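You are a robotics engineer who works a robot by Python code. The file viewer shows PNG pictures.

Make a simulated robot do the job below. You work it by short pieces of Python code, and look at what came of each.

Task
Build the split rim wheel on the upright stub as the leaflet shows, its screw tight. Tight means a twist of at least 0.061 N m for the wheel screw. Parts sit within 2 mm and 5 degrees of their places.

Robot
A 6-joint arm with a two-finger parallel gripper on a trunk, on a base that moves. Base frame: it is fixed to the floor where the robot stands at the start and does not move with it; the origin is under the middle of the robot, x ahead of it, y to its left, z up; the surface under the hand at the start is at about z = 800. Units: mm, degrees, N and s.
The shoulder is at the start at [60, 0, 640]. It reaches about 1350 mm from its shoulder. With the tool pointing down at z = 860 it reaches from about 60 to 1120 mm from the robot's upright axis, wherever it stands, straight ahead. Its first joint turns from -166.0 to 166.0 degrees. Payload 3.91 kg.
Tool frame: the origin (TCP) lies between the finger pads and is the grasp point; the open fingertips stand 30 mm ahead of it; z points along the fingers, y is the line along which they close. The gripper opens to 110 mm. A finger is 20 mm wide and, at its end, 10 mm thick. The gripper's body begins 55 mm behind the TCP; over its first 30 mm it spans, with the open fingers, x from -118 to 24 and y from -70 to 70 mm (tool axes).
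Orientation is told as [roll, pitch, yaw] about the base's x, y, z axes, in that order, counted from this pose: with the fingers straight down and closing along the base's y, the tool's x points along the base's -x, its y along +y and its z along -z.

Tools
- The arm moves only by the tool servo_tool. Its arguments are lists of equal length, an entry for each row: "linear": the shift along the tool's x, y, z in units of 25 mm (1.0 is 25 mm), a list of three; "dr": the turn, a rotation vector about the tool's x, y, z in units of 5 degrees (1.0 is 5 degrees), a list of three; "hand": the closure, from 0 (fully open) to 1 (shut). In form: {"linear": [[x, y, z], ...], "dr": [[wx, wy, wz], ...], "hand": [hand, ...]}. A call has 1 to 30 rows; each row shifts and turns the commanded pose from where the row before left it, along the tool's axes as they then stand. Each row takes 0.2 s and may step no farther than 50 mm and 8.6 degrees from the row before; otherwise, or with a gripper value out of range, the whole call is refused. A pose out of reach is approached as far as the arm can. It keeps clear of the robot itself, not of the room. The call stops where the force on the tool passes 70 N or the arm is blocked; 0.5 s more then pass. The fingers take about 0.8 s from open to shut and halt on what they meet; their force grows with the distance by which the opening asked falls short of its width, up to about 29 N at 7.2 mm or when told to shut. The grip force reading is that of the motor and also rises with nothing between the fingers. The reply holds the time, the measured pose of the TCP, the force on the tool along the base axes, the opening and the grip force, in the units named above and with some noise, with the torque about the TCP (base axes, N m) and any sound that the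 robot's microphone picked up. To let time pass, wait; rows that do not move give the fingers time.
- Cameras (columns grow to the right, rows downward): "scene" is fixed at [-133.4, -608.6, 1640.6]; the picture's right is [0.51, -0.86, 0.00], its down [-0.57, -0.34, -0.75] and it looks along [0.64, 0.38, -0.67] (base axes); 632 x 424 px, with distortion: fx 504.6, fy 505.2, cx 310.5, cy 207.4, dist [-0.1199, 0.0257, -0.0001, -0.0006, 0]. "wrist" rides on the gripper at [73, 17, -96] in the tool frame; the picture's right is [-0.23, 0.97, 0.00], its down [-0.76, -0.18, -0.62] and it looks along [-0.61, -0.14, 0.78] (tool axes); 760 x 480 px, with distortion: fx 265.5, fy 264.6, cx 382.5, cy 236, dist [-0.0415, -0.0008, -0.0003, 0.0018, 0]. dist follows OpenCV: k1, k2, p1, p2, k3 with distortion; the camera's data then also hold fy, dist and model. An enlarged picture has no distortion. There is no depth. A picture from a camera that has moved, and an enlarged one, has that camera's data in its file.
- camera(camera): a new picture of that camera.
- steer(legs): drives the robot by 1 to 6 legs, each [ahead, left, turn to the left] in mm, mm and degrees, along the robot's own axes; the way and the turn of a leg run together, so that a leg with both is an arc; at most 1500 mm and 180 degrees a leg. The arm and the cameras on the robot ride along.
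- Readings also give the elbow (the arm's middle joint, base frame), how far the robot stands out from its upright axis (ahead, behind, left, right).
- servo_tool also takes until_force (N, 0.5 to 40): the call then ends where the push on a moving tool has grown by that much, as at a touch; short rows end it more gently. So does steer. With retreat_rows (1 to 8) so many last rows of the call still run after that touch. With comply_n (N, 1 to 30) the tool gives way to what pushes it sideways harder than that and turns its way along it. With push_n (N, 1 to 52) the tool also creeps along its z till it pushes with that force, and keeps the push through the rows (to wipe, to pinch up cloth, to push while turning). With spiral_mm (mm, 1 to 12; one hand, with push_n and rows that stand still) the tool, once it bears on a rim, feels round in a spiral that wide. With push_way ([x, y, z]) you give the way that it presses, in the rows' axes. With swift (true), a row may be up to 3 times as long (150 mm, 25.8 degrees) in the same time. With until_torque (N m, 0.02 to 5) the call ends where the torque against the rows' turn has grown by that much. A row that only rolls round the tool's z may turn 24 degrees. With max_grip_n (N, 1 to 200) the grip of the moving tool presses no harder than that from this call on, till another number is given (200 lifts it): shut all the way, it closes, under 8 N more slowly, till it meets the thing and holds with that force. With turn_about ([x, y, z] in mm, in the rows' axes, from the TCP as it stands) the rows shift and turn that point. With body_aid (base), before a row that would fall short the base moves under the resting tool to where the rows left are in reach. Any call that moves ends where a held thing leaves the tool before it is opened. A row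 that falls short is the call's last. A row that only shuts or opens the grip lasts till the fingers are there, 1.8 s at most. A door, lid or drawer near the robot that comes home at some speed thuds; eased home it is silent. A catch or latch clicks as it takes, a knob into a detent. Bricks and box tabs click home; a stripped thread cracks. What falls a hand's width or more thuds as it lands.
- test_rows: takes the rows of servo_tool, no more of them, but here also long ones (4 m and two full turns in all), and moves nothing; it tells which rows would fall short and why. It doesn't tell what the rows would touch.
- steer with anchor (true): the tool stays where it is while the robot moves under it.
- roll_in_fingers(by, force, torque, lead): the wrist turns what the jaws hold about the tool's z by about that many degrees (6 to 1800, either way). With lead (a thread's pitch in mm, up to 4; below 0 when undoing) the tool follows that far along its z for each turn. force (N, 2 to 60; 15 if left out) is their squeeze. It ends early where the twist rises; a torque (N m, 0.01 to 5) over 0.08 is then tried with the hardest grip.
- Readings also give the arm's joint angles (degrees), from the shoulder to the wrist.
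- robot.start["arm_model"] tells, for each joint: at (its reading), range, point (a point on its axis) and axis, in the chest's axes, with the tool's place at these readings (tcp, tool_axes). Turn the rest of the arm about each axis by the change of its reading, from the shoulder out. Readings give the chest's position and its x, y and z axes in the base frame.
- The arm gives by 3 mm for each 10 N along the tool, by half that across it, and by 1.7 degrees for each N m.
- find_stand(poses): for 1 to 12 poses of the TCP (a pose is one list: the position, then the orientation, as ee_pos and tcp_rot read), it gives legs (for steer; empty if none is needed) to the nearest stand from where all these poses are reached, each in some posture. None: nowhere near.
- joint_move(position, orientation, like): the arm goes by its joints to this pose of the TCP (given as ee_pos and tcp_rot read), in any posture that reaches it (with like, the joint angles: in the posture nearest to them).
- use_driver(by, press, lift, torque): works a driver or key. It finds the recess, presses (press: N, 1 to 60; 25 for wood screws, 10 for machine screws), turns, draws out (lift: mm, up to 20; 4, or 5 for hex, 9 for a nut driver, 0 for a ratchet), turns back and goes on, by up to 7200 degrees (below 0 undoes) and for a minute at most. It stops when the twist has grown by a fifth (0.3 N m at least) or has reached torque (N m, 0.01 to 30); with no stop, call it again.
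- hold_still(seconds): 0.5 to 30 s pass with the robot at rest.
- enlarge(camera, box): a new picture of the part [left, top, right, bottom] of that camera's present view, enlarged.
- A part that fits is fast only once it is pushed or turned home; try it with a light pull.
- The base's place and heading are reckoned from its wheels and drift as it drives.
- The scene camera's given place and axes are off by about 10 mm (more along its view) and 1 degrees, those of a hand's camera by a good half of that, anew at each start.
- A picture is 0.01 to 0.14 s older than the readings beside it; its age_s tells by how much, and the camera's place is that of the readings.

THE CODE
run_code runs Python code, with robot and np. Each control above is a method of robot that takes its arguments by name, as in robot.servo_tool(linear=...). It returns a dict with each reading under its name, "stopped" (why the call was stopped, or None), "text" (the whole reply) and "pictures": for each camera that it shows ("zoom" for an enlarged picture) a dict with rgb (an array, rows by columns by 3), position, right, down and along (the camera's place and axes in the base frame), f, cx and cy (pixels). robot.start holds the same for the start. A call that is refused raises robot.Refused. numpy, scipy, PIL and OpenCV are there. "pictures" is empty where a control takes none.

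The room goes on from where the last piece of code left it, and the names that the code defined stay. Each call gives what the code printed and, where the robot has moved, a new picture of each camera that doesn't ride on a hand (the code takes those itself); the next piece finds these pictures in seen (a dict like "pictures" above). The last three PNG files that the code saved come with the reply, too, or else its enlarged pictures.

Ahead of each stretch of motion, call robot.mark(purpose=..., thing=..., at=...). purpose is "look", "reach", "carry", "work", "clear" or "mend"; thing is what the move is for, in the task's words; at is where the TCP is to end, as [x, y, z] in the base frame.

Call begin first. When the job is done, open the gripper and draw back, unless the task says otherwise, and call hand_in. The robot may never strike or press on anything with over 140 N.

Request:
begin()

```text
The code runs in /workdir/runs/start0.
t: 0.0
ee_pos: [570.4, -1.2, 1118.7]
tcp_rot: [0.1, 0.2, 0.0]
contact_force: [-0.4, -0.3, 0.8]
torque: [0.0, 0.0, 0.0]
grip_width: 110.1
grasp_force: 0.1
joint angles: [0.1, -7.7, 0.0, 93.0, 0.0, 94.7, -0.1]
elbow: [29.0, -1.3, 1233.5]
robot x, y, heading: [-2.0, 1.4, -0.2]
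stands out: [694.0, 305.0, 305.0, 305.0]
chest position: [61.4, 0.4, 639.7]
chest axes: [[1.0, 0.0, -0.0023], [0.0, 1.0, 0.0], [0.0023, 0.0, 1.0]]
at 0 s; pictures: scene
```

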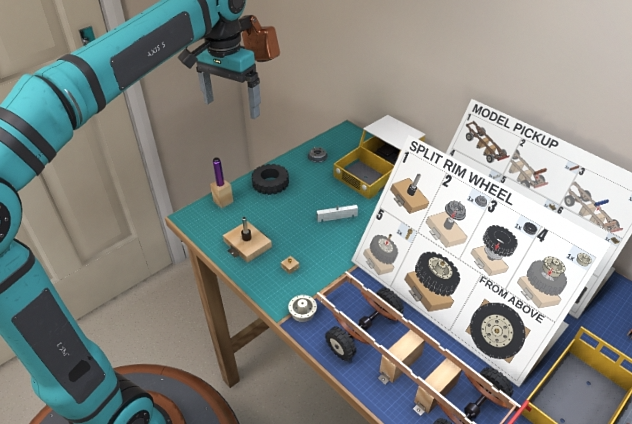

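```python
from PIL import Image
import pprint
print(robot.start.keys())
pprint.pprint(robot.start['arm_model'])
r=robot.enlarge(camera="scene",box=[350,130,620,390])
p=r['pictures']['zoom']
print({k:(v if k!='rgb' else v.shape) for k,v in p.items()})
print(r['text'])
r=robot.enlarge(camera="scene",box=[180,130,380,330])
r=robot.camera(camera="wrist")
print({k:(v if k!='rgb' else v.shape) for k,v in r['pictures']['wrist'].items()})
```

```text
dict_keys(['stopped', 'text', 't', 'ee_pos', 'tcp_rot', 'contact_force', 'torque', 'grip_width', 'grasp_force', 'joint angles', 'elbow', 'robot x, y, heading', 'stands out', 'chest position', 'chest axes', 'pictures', 'arm_model'])
{'at': [0.07, -7.73, 0.0, 92.96, 0.0, 94.69, -0.08],
 'axis': [[0.0023, 0.0, -1.0],
          [0.0012, 1.0, 0.0],
          [0.0, 0.0, 0.0],
          [0.0012, 1.0, 0.0],
          [0.9963, -0.0011, 0.0856],
          [0.0012, 1.0, 0.0],
          [0.0038, -0.0001, -1.0]],
 'point': [[-1.2, 0.0, -149.3],
           [-1.5, 0.0, 0.7],
           [-25.8, 0.0, 176.8],
           [-36.8, 0.0, 594.2],
           [133.7, -0.2, 655.3],
           [504.4, -0.6, 687.1],
           [504.7, -0.6, 617.1]],
 'range': [[-164.0, 164.0],
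           [-84.0, 118.0],
           [0.0, 0.0],
           [2.0, 147.0],
           [-164.0, 164.0],
           [-115.0, 115.0],
           [-172.0, 172.0]],
 'slides': [False, False, False, False, False, False, False],
 'tcp': [505.2, -0.6, 482.1],
 'tool_axes': [[-1.0, -0.0002, -0.0038],
               [-0.0002, 1.0, -0.0001],
               [0.0038, -0.0001, -1.0]]}
{'position': array([-133.4, -608.6, 1640.6]), 'right': array([ 0.5053, -0.863 ,  0.    ]), 'down': array([-0.5741, -0.3361, -0.7466]), 'along': array([ 0.6443,  0.3772, -0.6652]), 'f': 771.4, 'cx': 92.1, 'cy': 124.1, 'age_s': 0.106, 'rgb': (421, 632, 3)}
1.53 times; it has an f, cx and cy of its own
{'position': array([ 497.1,   16.4, 1214.4]), 'right': array([ 0.2276,  0.9738, -0.0015]), 'down': array([ 0.7622, -0.1772,  0.6226]), 'along': array([ 0.606 , -0.1428, -0.7825]), 'f': 265.5, 'cx': 382.5, 'cy': 236.0, 'fy': 264.6, 'dist': array([-0.0415, -0.0008, -0.0003,  0.0018,  0.    ]), 'model': 'radial', 'age_s': 0.097, 'rgb': (480, 760, 3)}
at 0 s; pictures: 002_zoom.png, 003_zoom.png
```

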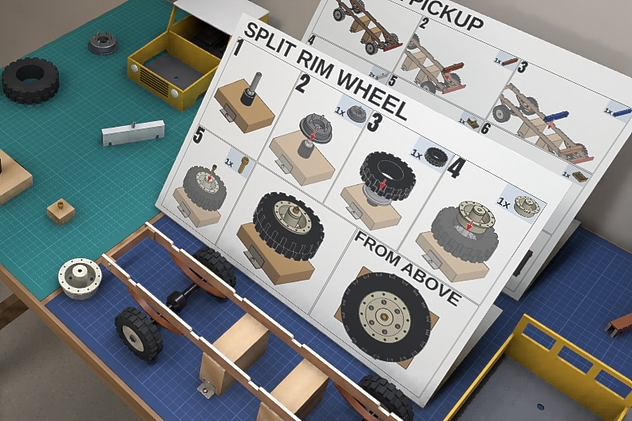

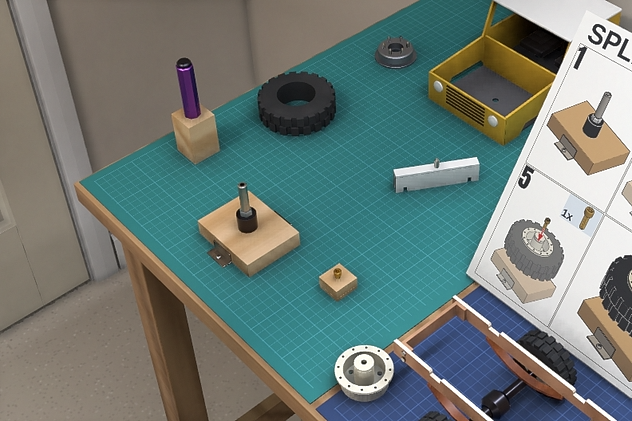

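```python
def zoom(cam,box,name=None):
    r=robot.enlarge(camera=cam,box=[int(b) for b in box])
    p=r['pictures']['zoom']
    if name: Image.fromarray(p['rgb']).save(name)
    return p
def sheet(ps,name,cols=2):
    ims=[p['rgb'] if isinstance(p,dict) else p for p in ps]
    h=max(i.shape[0] for i in ims); w=max(i.shape[1] for i in ims)
    rows=(len(ims)+cols-1)//cols
    S=np.zeros((rows*h,cols*w,3),np.uint8)
    for k,i in enumerate(ims):
        S[(k//cols)*h:(k//cols)*h+i.shape[0],(k%cols)*w:(k%cols)*w+i.shape[1]]=i
    Image.fromarray(S).save(name)
a=[zoom('scene',b) for b in ([370,155,460,215],[420,180,516,250],[455,210,555,280],[505,240,610,310])]
sheet(a,'a.png')
b=[zoom('scene',b) for b in ([350,215,446,279],[385,245,485,315],[445,295,550,365])]
sheet(b,'b.png')
w0=robot.camera(camera="wrist")['pictures']['wrist']
Image.fromarray(w0['rgb']).resize((1520,960),Image.LANCZOS).save('c.png')
```

```text
at 0 s; pictures: a.png, b.png, c.png
```

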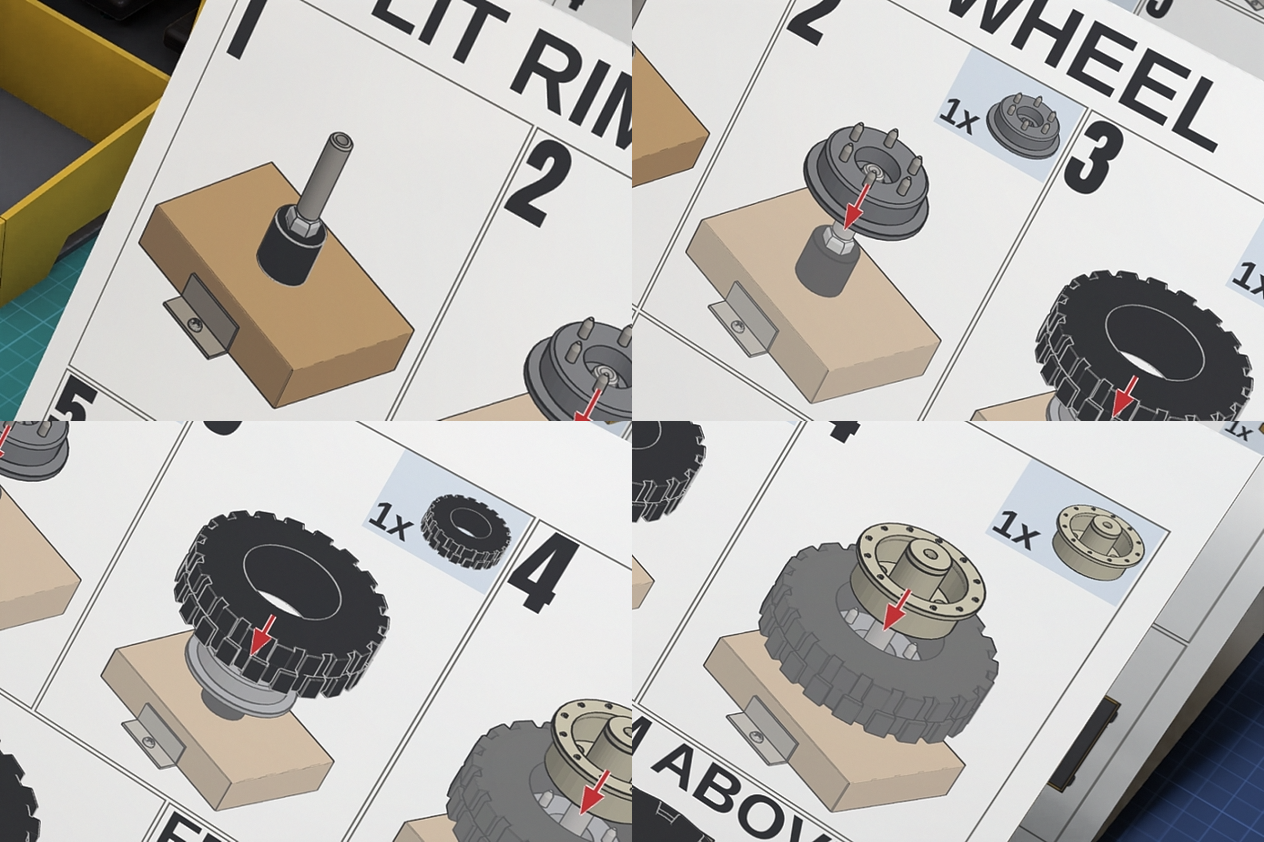

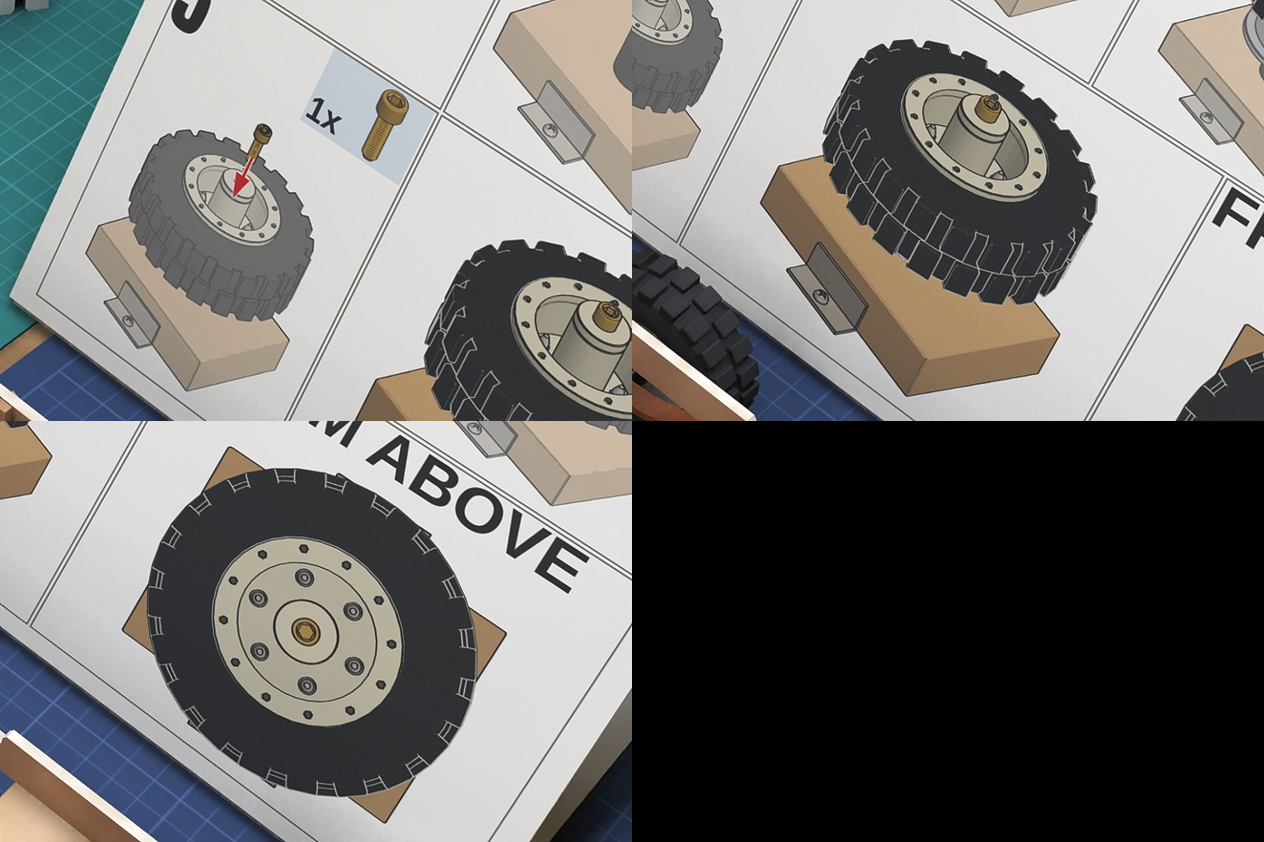

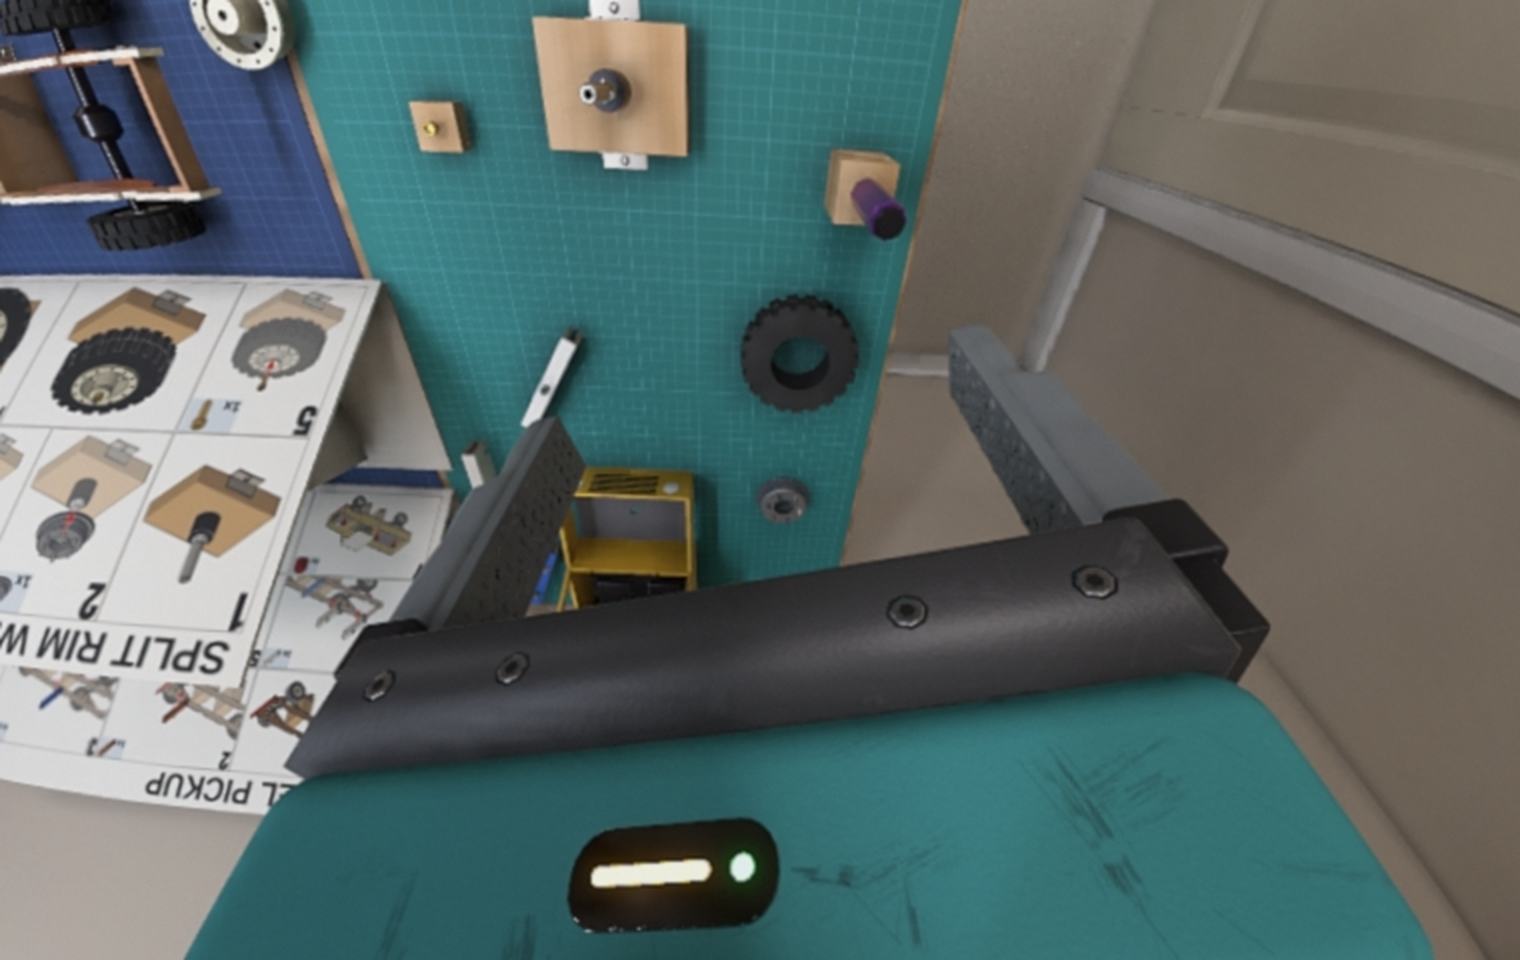

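```python
def cz(cam,u,v,k=6):
    W,H=(632,424) if cam=='scene' else (760,480)
    w=W/k;h=H/k
    l=min(max(u-w/2,0),W-w);t=min(max(v-h/2,0),H-h)
    return zoom(cam,[round(l),round(t),round(l+w),round(t+h)])
S={}
for n,(u,v) in dict(stub=(247,238),inner=(317,155),tyre=(270,178),outer=(302,307),screw=(290,263),driver=(220,182)).items():
    S[n]=cz('scene',u,v,7)
sheet(list(S.values()),'a.png',2)
W0={}
for n,(u,v) in dict(stub=(305,45),inner=(392,250),tyre=(400,176),outer=(120,20),screw=(220,63),driver=(433,97)).items():
    W0[n]=cz('wrist',u,v,6)
sheet(list(W0.values()),'b.png',2)
for n in S: print(n,S[n]['rgb'].shape,S[n]['f'],S[n]['cx'],S[n]['cy'],W0[n]['rgb'].shape,W0[n]['f'],W0[n]['cx'],W0[n]['cy'],W0[n]['along'],W0[n]['position'])
```

```text
stub (421, 632, 3) 3513.3 760.4 -3.9 (479, 760, 3) 1407.1 813.0 1293.3 [ 0.606  -0.1428 -0.7825] [ 497.1   16.4 1214.4]
inner (421, 632, 3) 3527.2 270.1 577.6 (479, 760, 3) 1577.7 323.5 155.6 [ 0.606  -0.1428 -0.7825] [ 497.1   16.4 1214.4]
tyre (421, 632, 3) 3527.2 600.1 416.8 (479, 760, 3) 1569.1 276.2 597.7 [ 0.606  -0.1428 -0.7825] [ 497.1   16.4 1214.4]
outer (421, 632, 3) 3486.0 375.0 -481.2 (479, 760, 3) 1133.0 1640.8 1177.7 [ 0.606  -0.1428 -0.7825] [ 497.1   16.4 1214.4]
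screw (421, 632, 3) 3522.0 459.7 -178.7 (479, 760, 3) 1353.9 1259.5 1171.9 [ 0.606  -0.1428 -0.7825] [ 497.1   16.4 1214.4]
driver (421, 632, 3) 3496.2 947.6 388.2 (479, 760, 3) 1505.2 87.2 1045.4 [ 0.606  -0.1428 -0.7825] [ 497.1   16.4 1214.4]
at 0 s; pictures: a.png, b.png
```

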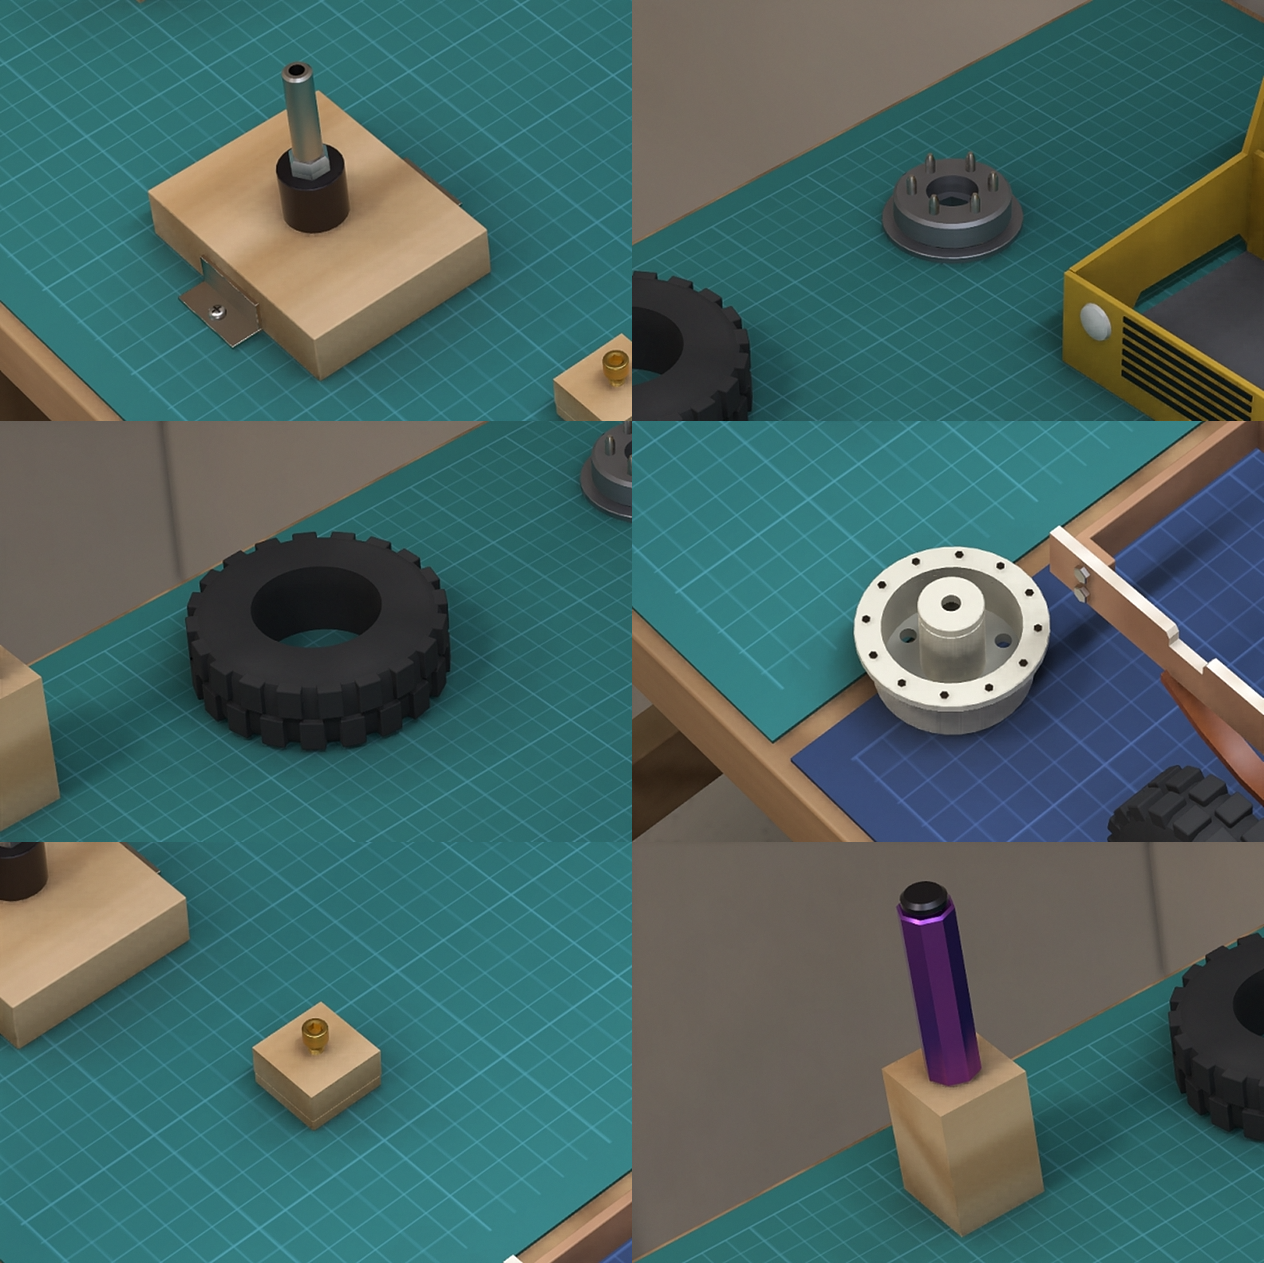

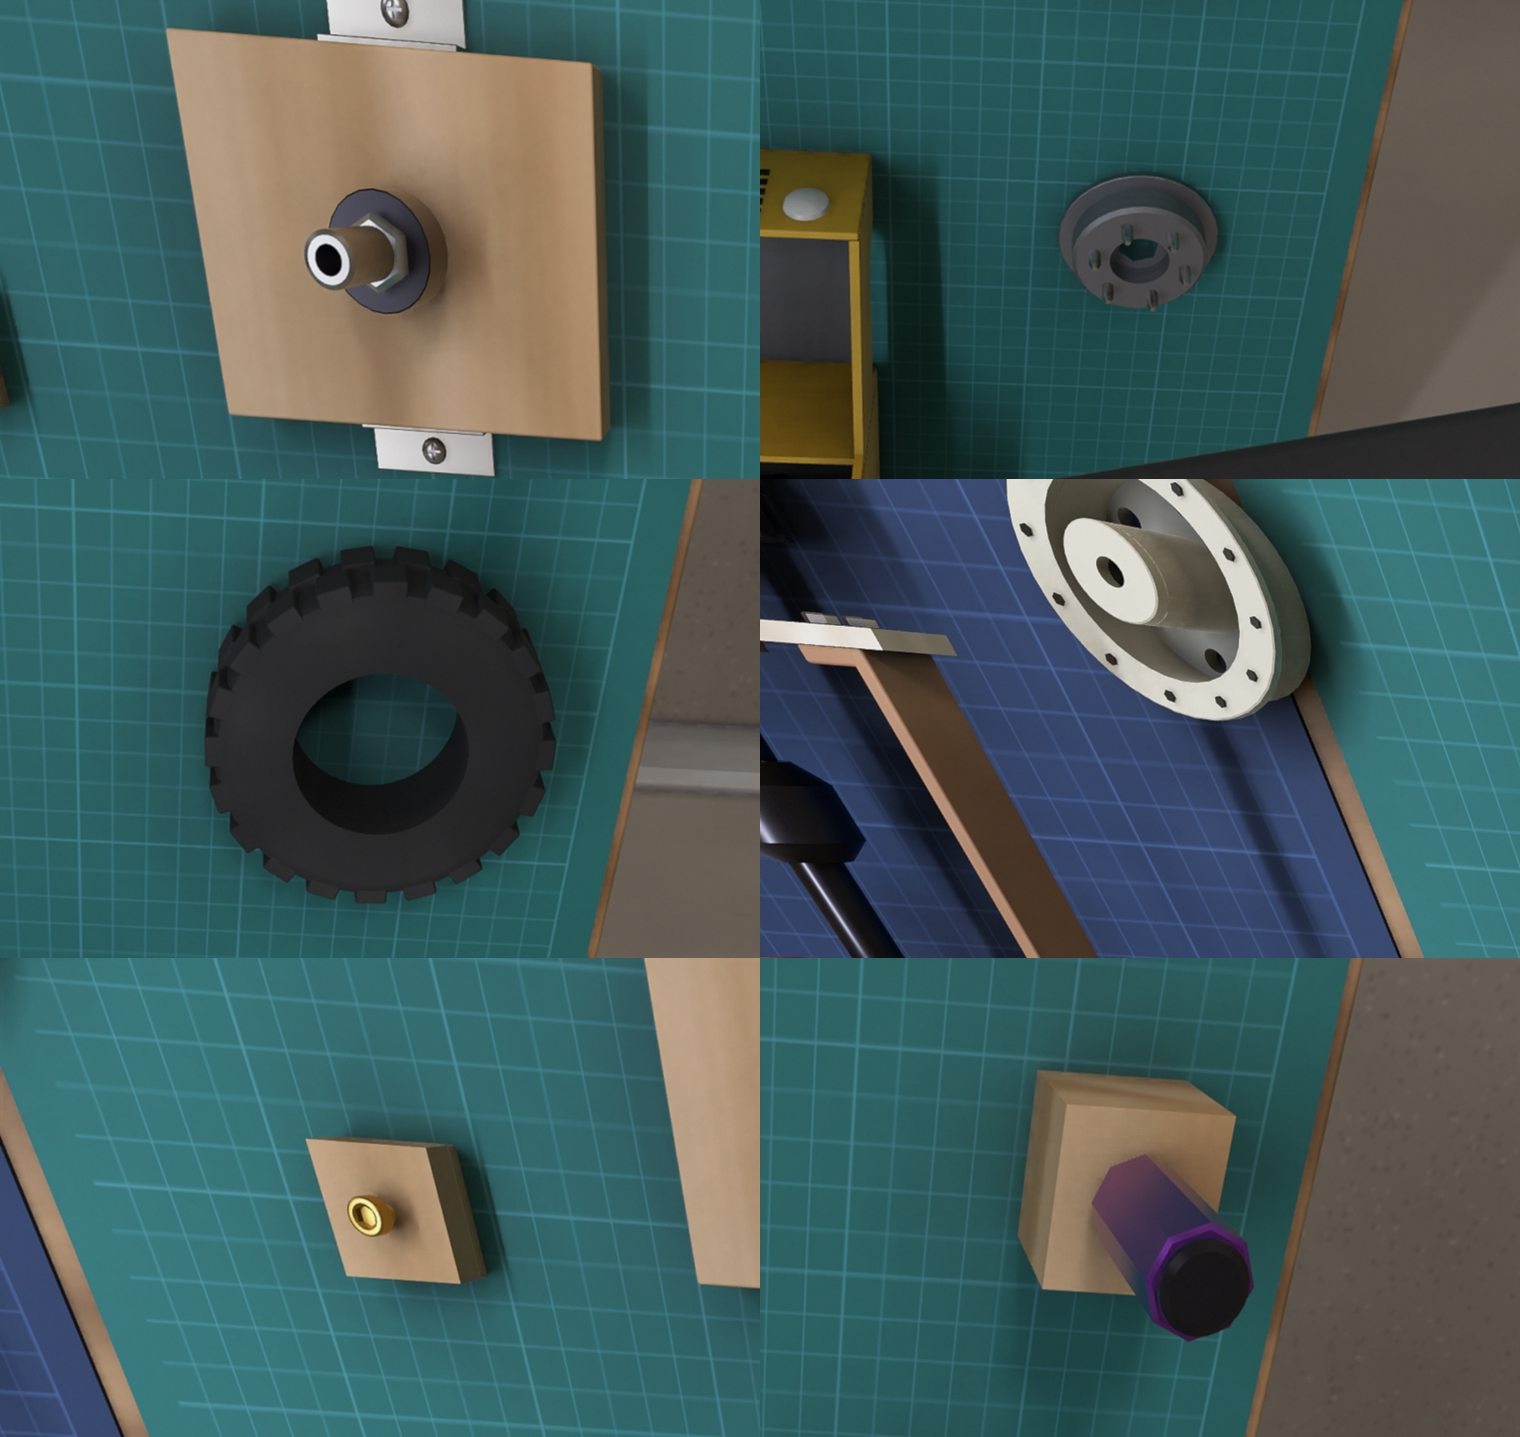

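```python
import cv2
from scipy.spatial.transform import Rotation as Rot
from scipy.optimize import least_squares
np.set_printoptions(precision=2,suppress=True,linewidth=160)
def ray(p,u,v):
    d=np.array(p['right'])*(u-p['cx'])/p['f']+np.array(p['down'])*(v-p['cy'])/p.get('fy',p['f'])+np.array(p['along'])
    return np.array(p['position'],float),d/np.linalg.norm(d)
def tri(rays):
    A=np.zeros((3,3));b=np.zeros(3)
    for o,d in rays:
        M=np.eye(3)-np.outer(d,d);A+=M;b+=M@o
    X=np.linalg.solve(A,b)
    return X,[round(np.linalg.norm(np.cross(X-o,d)),1) for o,d in rays]
def onz(p,u,v,z):
    o,d=ray(p,u,v);return o+d*(z-o[2])/d[2]
obs={
'stubtop':(('stub',297,70),('stub',328,259)),
'blk_xm_yp':(('stub',149,191),('stub',592,63)),
'blk_xm_ym':(('stub',316,338),('stub',167,29)),
'blk_xp_ym':(('stub',487,229),('stub',229,414)),
'blk_xp_yp':(('stub',318,91),('stub',602,440)),
'brk_screw':(('stub',217,311),('stub',394,9)),
'screwtop':(('screw',315,1028-842),('screw',367,1216-958)),
'sb1':(('screw',253,1049-842),('screw',426,1147-958)),
'sb2':(('screw',312,1097-842),('screw',306,1139-958)),
'sb3':(('screw',381,1050-842),('screw',346,1276-958)),
'sb4':(('screw',321,1003-842),('screw',460,1283-958)),
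'drvtop':(('driver',924-632,894-842),('driver',1205-760,1289-958)),
'db1':(('driver',883-632,1070-842),('driver',1236-760,1115-958)),
'db2':(('driver',945-632,1118-842),('driver',1066-760,1104-958)),
'db3':(('driver',1026-632,1072-842),('driver',1043-760,1288-958)),
'outertop':(('outer',951-632,603-421),('outer',1110-760,572-479)),
'tyretop':(('tyre',316,606-421),('tyre',381,754-479)),
'innertop':(('inner',952-632,190),('inner',1140-760,261)),
}
for k,(a,b) in obs.items():
    print(k,*tri([ray(S[a[0]],a[1],a[2]),ray(W0[b[0]],b[1],b[2])]))
```

```text
stubtop [489.07 -75.07 890.47] [np.float64(0.7), np.float64(0.7)]
blk_xm_yp [469.08 -24.41 829.07] [np.float64(0.1), np.float64(0.1)]
blk_xm_ym [ 444.48 -108.23  827.18] [np.float64(0.4), np.float64(0.4)]
blk_xp_ym [ 509.7  -128.32  828.33] [np.float64(1.3), np.float64(1.3)]
blk_xp_yp [534.13 -44.3  830.12] [np.float64(0.9), np.float64(0.9)]
brk_screw [449.89 -64.35 811.18] [np.float64(0.3), np.float64(0.3)]
screwtop [ 479.57 -196.4   831.86] [np.float64(1.5), np.float64(1.5)]
sb1 [ 470.13 -179.57  822.11] [np.float64(1.1), np.float64(1.1)]
sb2 [ 462.46 -206.    822.33] [np.float64(1.2), np.float64(1.2)]
sb3 [ 488.89 -214.33  822.73] [np.float64(1.6), np.float64(1.6)]
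sb4 [ 496.49 -187.73  822.65] [np.float64(1.5), np.float64(1.5)]
drvtop [571.38  58.45 948.33] [np.float64(0.9), np.float64(0.9)]
db1 [561.36  79.89 871.25] [np.float64(0.2), np.float64(0.2)]
db2 [552.64  47.03 869.38] [np.float64(0.9), np.float64(0.9)]
db3 [585.25  37.26 870.62] [np.float64(1.3), np.float64(1.3)]
outertop [ 391.93 -282.04  835.26] [np.float64(0.4), np.float64(0.4)]
tyretop [689.55  -2.56 845.14] [np.float64(4.2), np.float64(4.2)]
innertop [853.93 -48.81 826.53] [np.float64(6.7), np.float64(6.7)]
at 0 s; pictures: none, as the robot has not moved
```

```python
r=robot.camera(camera='wrist')
print(r.keys()); print(r['text'])
for i in range(4):
    p=robot.camera(camera='wrist')['pictures']['wrist']; print(p['position'],p['right'].tolist(),p['along'].tolist())
def proj(p,X):
    X=np.atleast_2d(X)-p['position']
    z=X@p['along']
    return np.c_[X@p['right']/z*p['f']+p['cx'],X@p['down']/z*p.get('fy',p['f'])+p['cy']]
def tiles(cam,box,k=3):
    W,H=(632,424) if cam=='scene' else (760,480)
    w=W/k;h=H/k
    nx=int(np.ceil((box[2]-box[0])/w-1e-6));ny=int(np.ceil((box[3]-box[1])/h-1e-6))
    out=[]
    for t in np.linspace(box[1],box[3]-h,ny):
        for l in np.linspace(box[0],box[2]-w,nx):
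            out.append(zoom(cam,[round(l),round(t),round(l+w),round(t+h)]))
    return out
def ortho(ps,x0,x1,y0,y1,z,res):
    # picture: up = +x, left = +y
    if isinstance(ps,dict): ps=[ps]
    xs=np.arange(x1,x0,-res);ys=np.arange(y1,y0,-res)
    XX,YY=np.meshgrid(xs,ys,indexing='ij')
    P=np.c_[XX.ravel(),YY.ravel(),np.full(XX.size,z)]
    out=np.zeros(XX.shape+(3,),np.uint8)
    for p in ps:
        uv=proj(p,P).astype(np.float32)
        u=uv[:,0].reshape(XX.shape);v=uv[:,1].reshape(XX.shape)
        im=cv2.remap(p['rgb'],u,v,cv2.INTER_CUBIC)
        m=(u>=0)&(v>=0)&(u<p['rgb'].shape[1]-1)&(v<p['rgb'].shape[0]-1)
        out[m]=im[m]
    return out
TW0=tiles('wrist',[0,0,506,320],3)
TS=tiles('scene',[160,110,476,340],4)
o1=ortho(TW0,330,1050,-400,150,807,0.7);o2=ortho(TS,330,1050,-400,150,807,0.7)
sheet([o1,o2],'a.png')
```

```text
dict_keys(['stopped', 'text', 'taken', 'pictures'])
taken
[ 497.1   16.4 1214.4] [0.2276, 0.9738, -0.0015] [0.606, -0.1428, -0.7825]
[ 497.1   16.4 1214.4] [0.2276, 0.9738, -0.0015] [0.606, -0.1428, -0.7825]
[ 497.1   16.4 1214.4] [0.2276, 0.9738, -0.0015] [0.606, -0.1428, -0.7825]
[ 497.1   16.4 1214.4] [0.2276, 0.9738, -0.0015] [0.606, -0.1428, -0.7825]
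at 0 s; pictures: a.png
```

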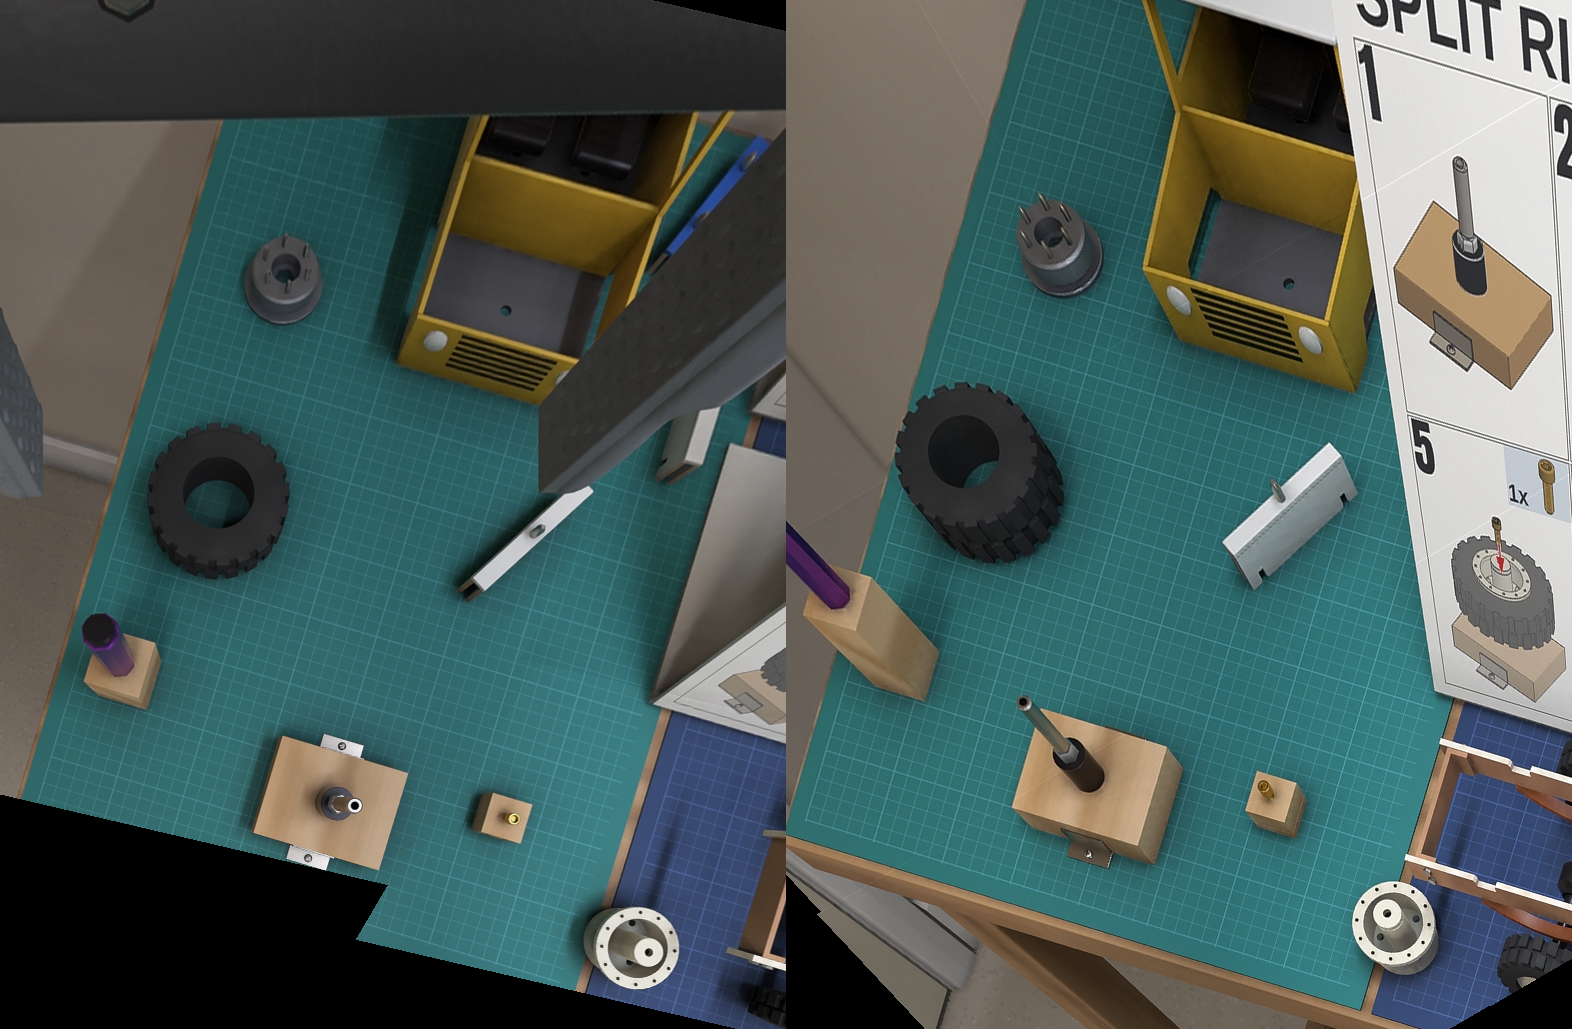

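```python
def Tm(R,t):
    T=np.eye(4);T[:3,:3]=R;T[:3,3]=t;return T
def camT(p):
    R=np.c_[p['right'],p['down'],p['along']]
    U,_,Vt=np.linalg.svd(R)
    return Tm(U@Vt,p['position'])
def withT(p,T):
    q=dict(p);q['right']=T[:3,0];q['down']=T[:3,1];q['along']=T[:3,2];q['position']=T[:3,3];return q
def Rz(a): return Rot.from_euler('z',a,degrees=True).as_matrix()
inv=np.linalg.inv
BM0=Tm(Rz(-16.7),[489,-75,807])
Tw=inv(BM0)@camT(TW0[0]);Ts=inv(BM0)@camT(TS[0])
o1=ortho([withT(p,Tw) for p in TW0],-100,560,-260,220,0,0.6);o2=ortho([withT(p,Ts) for p in TS],-100,560,-260,220,0,0.6)
def ridge(o,res):
    g=o.astype(np.float32); L=np.log(g[...,2]+g[...,1]+g[...,0]+10)
    hsv=cv2.cvtColor(cv2.GaussianBlur(o,(0,0),0.5/res),cv2.COLOR_RGB2HSV)
    m=((hsv[...,0]>84)&(hsv[...,0]<100)&(hsv[...,1]>100)&(hsv[...,2]>45)).astype(np.uint8)
    k=int(2.0/res)*2+1
    m=cv2.erode(m,np.ones((k,k),np.uint8)).astype(np.float32)
    bg=cv2.GaussianBlur(L*m,(0,0),1.5/res)/(cv2.GaussianBlur(m,(0,0),1.5/res)+1e-6)
    return (L-bg)*m,m
ims=[]
for o in (o1,o2):
    rr,m=ridge(o,0.6); ims.append(np.dstack([np.clip(100+rr*900,0,255).astype(np.uint8)]*3))
sheet(ims,'a.png')
```

```text
at 0 s; pictures: a.png
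```

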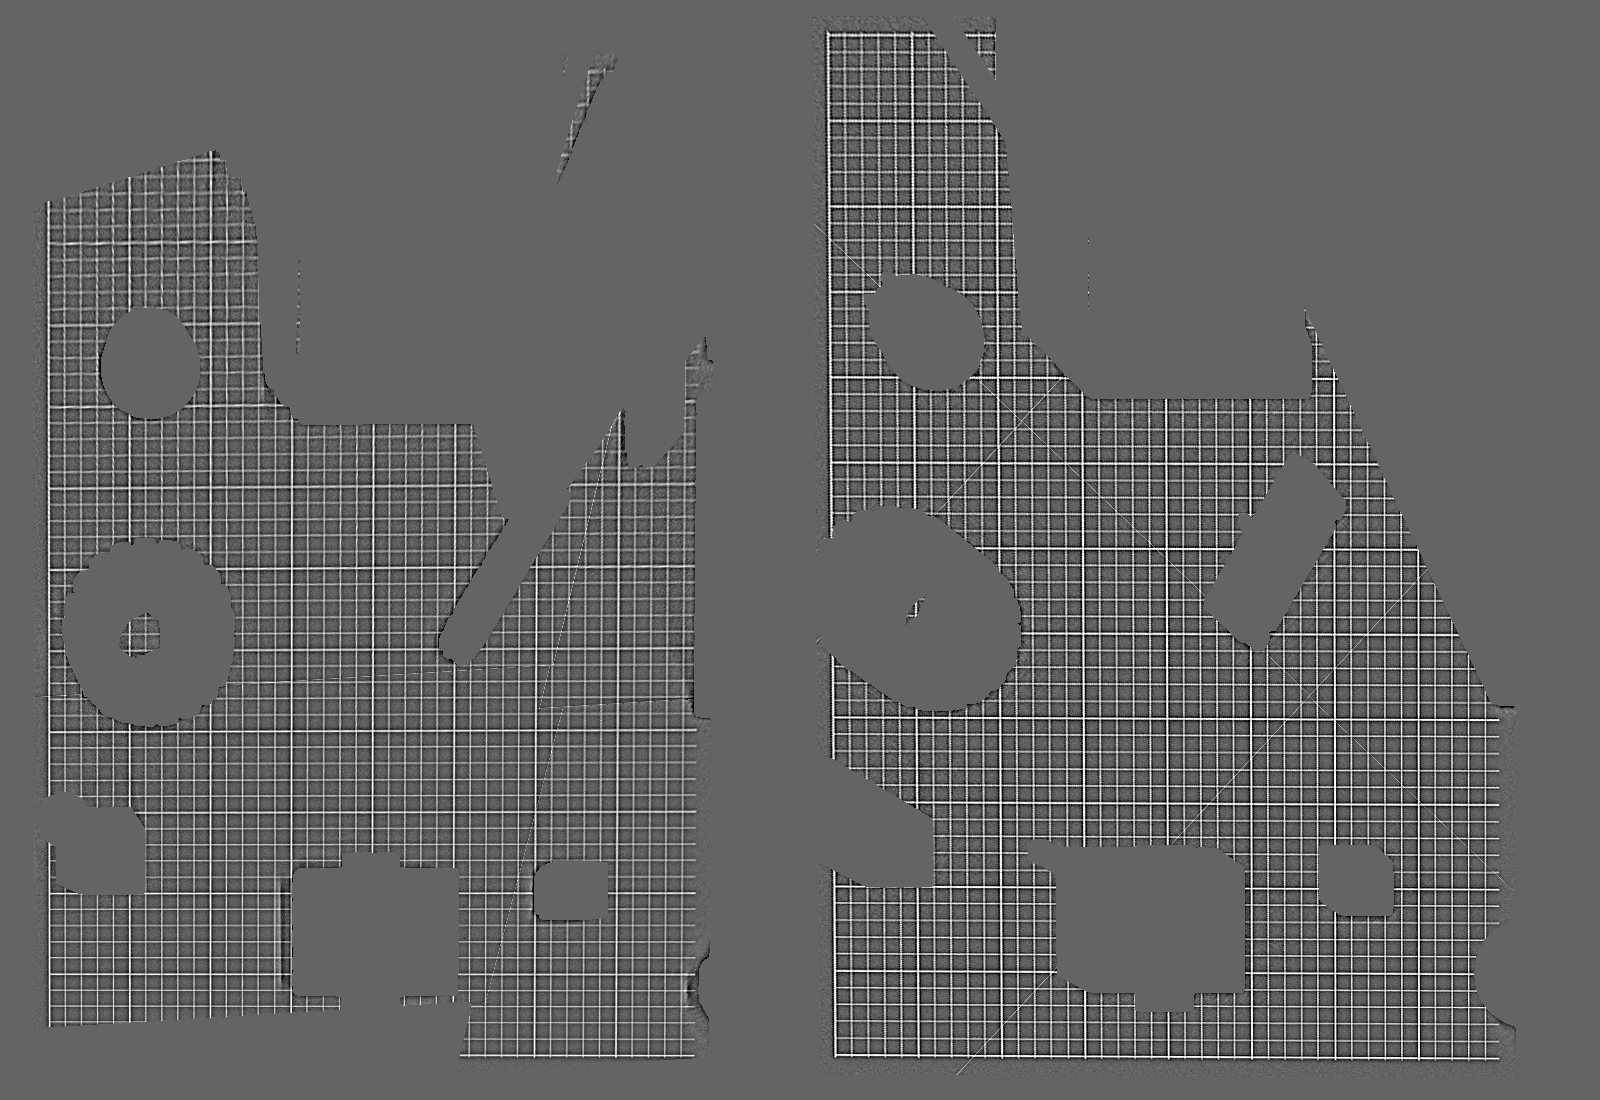

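```python
def dT(x): return Tm(Rot.from_rotvec(x[:3]).as_matrix(),x[3:6])
def fit_plane_corr(T,seen_uv,true_uv,w=None,fs=0.2):
    # seen_uv: points on z=0 under pose T; true_uv: where they truly are
    P=np.c_[seen_uv,np.zeros(len(seen_uv))]
    dc=(P-T[:3,3])@T[:3,:3]
    w=np.ones_like(seen_uv) if w is None else w
    def f(x):
        Tn=T@dT(x);d=dc@Tn[:3,:3].T;o=Tn[:3,3]
        Q=o+d*(-o[2]/d[:,2:3])
        return ((Q[:,:2]-true_uv)*w).ravel()
    s=least_squares(f,np.zeros(6),loss='cauchy',f_scale=fs,x_scale=[.001]*3+[1]*3)
    return T@dT(s.x),s.fun
def o2m(pts): return np.array([[560-r*0.6,220-c*0.6] for c,r in pts])
Tw,e=fit_plane_corr(Tw,o2m([(49,974),(616,1055),(49,243),(618,484),(211,241),(292,730)]),np.array([(50,0),(0,-350),(500,0),(350,-350),(500,-100),(200,-150.)]),fs=1000);print(e)
Ts,e=fit_plane_corr(Ts,o2m([(35,1055),(619,1058),(28,32),(535,464),(112,121),(284,718)]),np.array([(0,0),(0,-350),(600,0),(350,-300),(550,-50),(200,-150.)]),fs=1000);print(e)
def gridfit(ps,T,res=0.3,iters=3,box=(0,600,-390,0),verbose=True,maxd=None):
    for it in range(iters):
        x0,x1,y0,y1=box
        o=ortho([withT(p,T) for p in ps],x0-5,x1+5,y0-5,y1+5,0,res)
        rr,m=ridge(o,res)
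        xs=np.arange(x1+5,x0-5,-res);ys=np.arange(y1+5,y0-5,-res)
        A=[];B=[];Wt=[]
        n=int(round(4.5/res))
        for gx in range(x0+10,x1,10):
            for gy in range(y0+10,y1,10):
                i=int(round((x1+5-gx)/res));j=int(round((y1+5-gy)/res))
                mm=m[i-n:i+n+1,j-n:j+n+1]
                if mm.mean()<0.97: continue
                dist=np.linalg.norm(T[:3,3]-[gx,gy,0])
                if maxd and dist>maxd: continue
                pa=rr[i-n:i+n+1,j-n:j+n+1]
                off=[]
                for prof in (pa.mean(1),pa.mean(0)):
                    prof=cv2.GaussianBlur(prof.reshape(-1,1),(0,0),0.35/res).ravel()
                    k=int(np.argmax(prof))
                    if k<1 or k>2*n-1 or prof[k]<0.012: break
                    off.append(k-n+0.5*(prof[k-1]-prof[k+1])/(prof[k-1]-2*prof[k]+prof[k+1]))
                if len(off)<2: continue
                A.append([xs[i]-off[0]*res,ys[j]-off[1]*res]);B.append([gx,gy]);Wt.append([T[2,3]/dist]*2)
        T,e=fit_plane_corr(T,np.array(A),np.array(B,float),np.array(Wt),fs=1.0 if it==0 else 0.1)
    if verbose: print('grid',len(A),'med err',np.median(np.abs(e)).round(3),'90%',np.percentile(np.abs(e),90).round(3))
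    return T
Tw=gridfit(TW0,Tw);Ts=gridfit(TS,Ts)
for T,p in ((Tw,TW0[0]),(Ts,TS[0])):
    BM=camT(p)@inv(T); print(BM[:3,3],Rot.from_matrix(BM[:3,:3]).as_euler('xyz',degrees=True))
BM=camT(TW0[0])@inv(Tw)
PM={}
for k,(a,b) in obs.items():
    X,e=tri([ray(withT(S[a[0]],Ts),a[1],a[2]),ray(withT(W0[b[0]],Tw),b[1],b[2])]);PM[k]=X
    print(k,X,float(e[0]),(BM@np.r_[X,1])[:3])
```

```text
[-0.41  0.11 -0.06  0.14 -0.18 -0.31  0.23  0.34  0.24 -0.08  0.18 -0.19]
[-0.23  0.03  0.28  0.25  0.77 -0.19  0.   -0.22 -0.82  0.3   0.   -0.17]
grid 1165 med err 0.055 90% 0.159
grid 1161 med err 0.049 90% 0.122
[473.76 132.49 791.95] [ -0.66  -0.47 -16.74]
[474.55 133.96 809.95] [ -0.27  -0.8  -17.14]
stubtop [  75.37 -198.91   81.65] 0.1 [488.27 -78.59 876.49]
blk_xm_yp [  40.67 -154.01   19.09] 0.3 [468.26 -26.43 813.13]
blk_xm_ym [  40.97 -243.57   19.46] 0.4 [ 442.74 -112.27  814.53]
blk_xp_ym [ 110.28 -243.65   19.52] 0.0 [ 509.09 -132.31  815.16]
blk_xp_yp [ 110.28 -153.8    18.64] 0.1 [534.97 -46.29 813.25]
brk_screw [  33.4  -198.8     2.37] 0.1 [448.46 -67.45 796.87]
screwtop [ 100.5  -318.69   24.87] 0.2 [ 478.08 -201.28  821.29]
sb1 [  86.46 -305.06   14.92] 0.1 [ 468.6  -184.32  811.08]
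sb2 [  86.62 -332.84   15.66] 0.1 [ 460.75 -210.95  812.14]
sb3 [ 114.6  -333.04   15.74] 0.1 [ 487.49 -219.21  812.44]
sb4 [ 114.36 -305.12   15.12] 0.0 [ 495.31 -192.41  811.51]
drvtop [120.45 -38.67 131.78] 0.3 [577.36  62.53 925.14]
db1 [102.64 -20.38  54.5 ] 0.4 [565.93  84.14 847.52]
db2 [103.18 -56.82  54.37] 0.7 [555.95  49.1  847.81]
db3 [138.58 -56.33  54.73] 0.2 [589.99  39.37 848.45]
outertop [  40.57 -426.76   30.71] 0.1 [ 389.53 -287.42  827.88]
tyretop [252.23 -64.51  29.31] 0.4 [696.58  -1.53 824.06]
innertop [422.08 -62.73  14.25] 0.0 [859.8  -48.93 810.37]
at 0 s; pictures: none, as the robot has not moved
```

```python
def pix(cam,T,X):
    # pixel in the plain (distorted) picture of a point in the frame of T
    Xc=(np.array(X,float)-T[:3,3])@T[:3,:3]
    if cam=='scene': K=np.array([[504.6,0,310.5],[0,505.2,207.4],[0,0,1]]);D=np.array([-0.1199,0.0257,-0.0001,-0.0006,0])
    else: K=np.array([[265.5,0,382.5],[0,264.6,236],[0,0,1]]);D=np.array([-0.0415,-0.0008,-0.0003,0.0018,0])
    return cv2.projectPoints(Xc.reshape(1,3),np.zeros(3),np.zeros(3),K,D)[0].ravel()
def look(cam,T,X,k=6,n=1):
    u,v=pix(cam,T,X)
    ps=[cz(cam,u,v,k) for i in range(n)]
    p=withT(ps[0],T)
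    if n>1: p['rgb']=np.mean([q['rgb'] for q in ps],0).round().astype(np.uint8)
    return p
def virt(p,X,half,N=700,up=(0,0,1),gain=1.0):
    # a virtual camera at the same place that looks straight at X; half = half width in mm
    o=p['position'];a=np.array(X,float)-o;d=np.linalg.norm(a);a/=d
    rgt=np.cross(a,up);rgt/=np.linalg.norm(rgt);dn=np.cross(a,rgt)
    q=dict(position=o,right=rgt,down=dn,along=a,f=N/2*d/half,cx=N/2,cy=N/2)
    U,V=np.meshgrid(np.arange(N),np.arange(N))
    P=o+a+np.outer((U.ravel()-N/2)/q['f'],rgt)+np.outer((V.ravel()-N/2)/q['f'],dn)
    uv=proj(p,P).astype(np.float32)
    im=cv2.remap(p['rgb'],uv[:,0].reshape(N,N),uv[:,1].reshape(N,N),cv2.INTER_CUBIC)
    if gain!=1: im=(255*np.clip(im/255.*gain,0,1)).astype(np.uint8)
    q['rgb']=im
    return q
def circ(c,r,z,n=90,a0=0):
    t=np.radians(a0)+np.linspace(0,2*np.pi,n+1)
    return np.c_[c[0]+r*np.cos(t),c[1]+r*np.sin(t),np.full(n+1,z)]
def draw(p,curves,col=(255,0,0)):
    im=np.ascontiguousarray(p['rgb'].copy())
    for C in curves:
        uv=proj(p,C)
        if len(uv)==1: cv2.circle(im,tuple(int(x) for x in (uv[0]*16).round()),32,col,-1,cv2.LINE_AA,4)
        else: cv2.polylines(im,[(uv*16).round().astype(np.int32)],False,col,1,cv2.LINE_AA,4)
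    return im
cS=np.array([75.4,-198.8]);cI=np.array([422.1,-62.7]);cO=np.array([40.6,-426.8]);cT=np.array([252.2,-64.5]);cW=np.array([100.5,-318.9]);cD=np.array([120.6,-38.5])
L0={}
for n,X in dict(stub=[*cS,50],inner=[*cI,10],outer=[*cO,15],tyre=[*cT,15],screw=[*cW,20],driver=[*cD,90]).items():
    L0[n]=(look('scene',Ts,X,6,3),look('wrist',Tw,X,6,3))
V=[virt(L0['stub'][0],[*cS,50],32),virt(L0['stub'][1],[*cS,50],20,up=(1,0,0)),virt(L0['inner'][0],[*cI,10],32,gain=1.8),virt(L0['inner'][1],[*cI,10],32,gain=1.8)]
sheet(V,'a.png')
V2=[virt(L0['outer'][0],[*cO,15],34),virt(L0['outer'][1],[*cO,15],34),virt(L0['screw'][0],[*cW,18],14),virt(L0['screw'][1],[*cW,18],14)]
sheet(V2,'b.png')
```

```text
at 0 s; pictures: a.png, b.png
```

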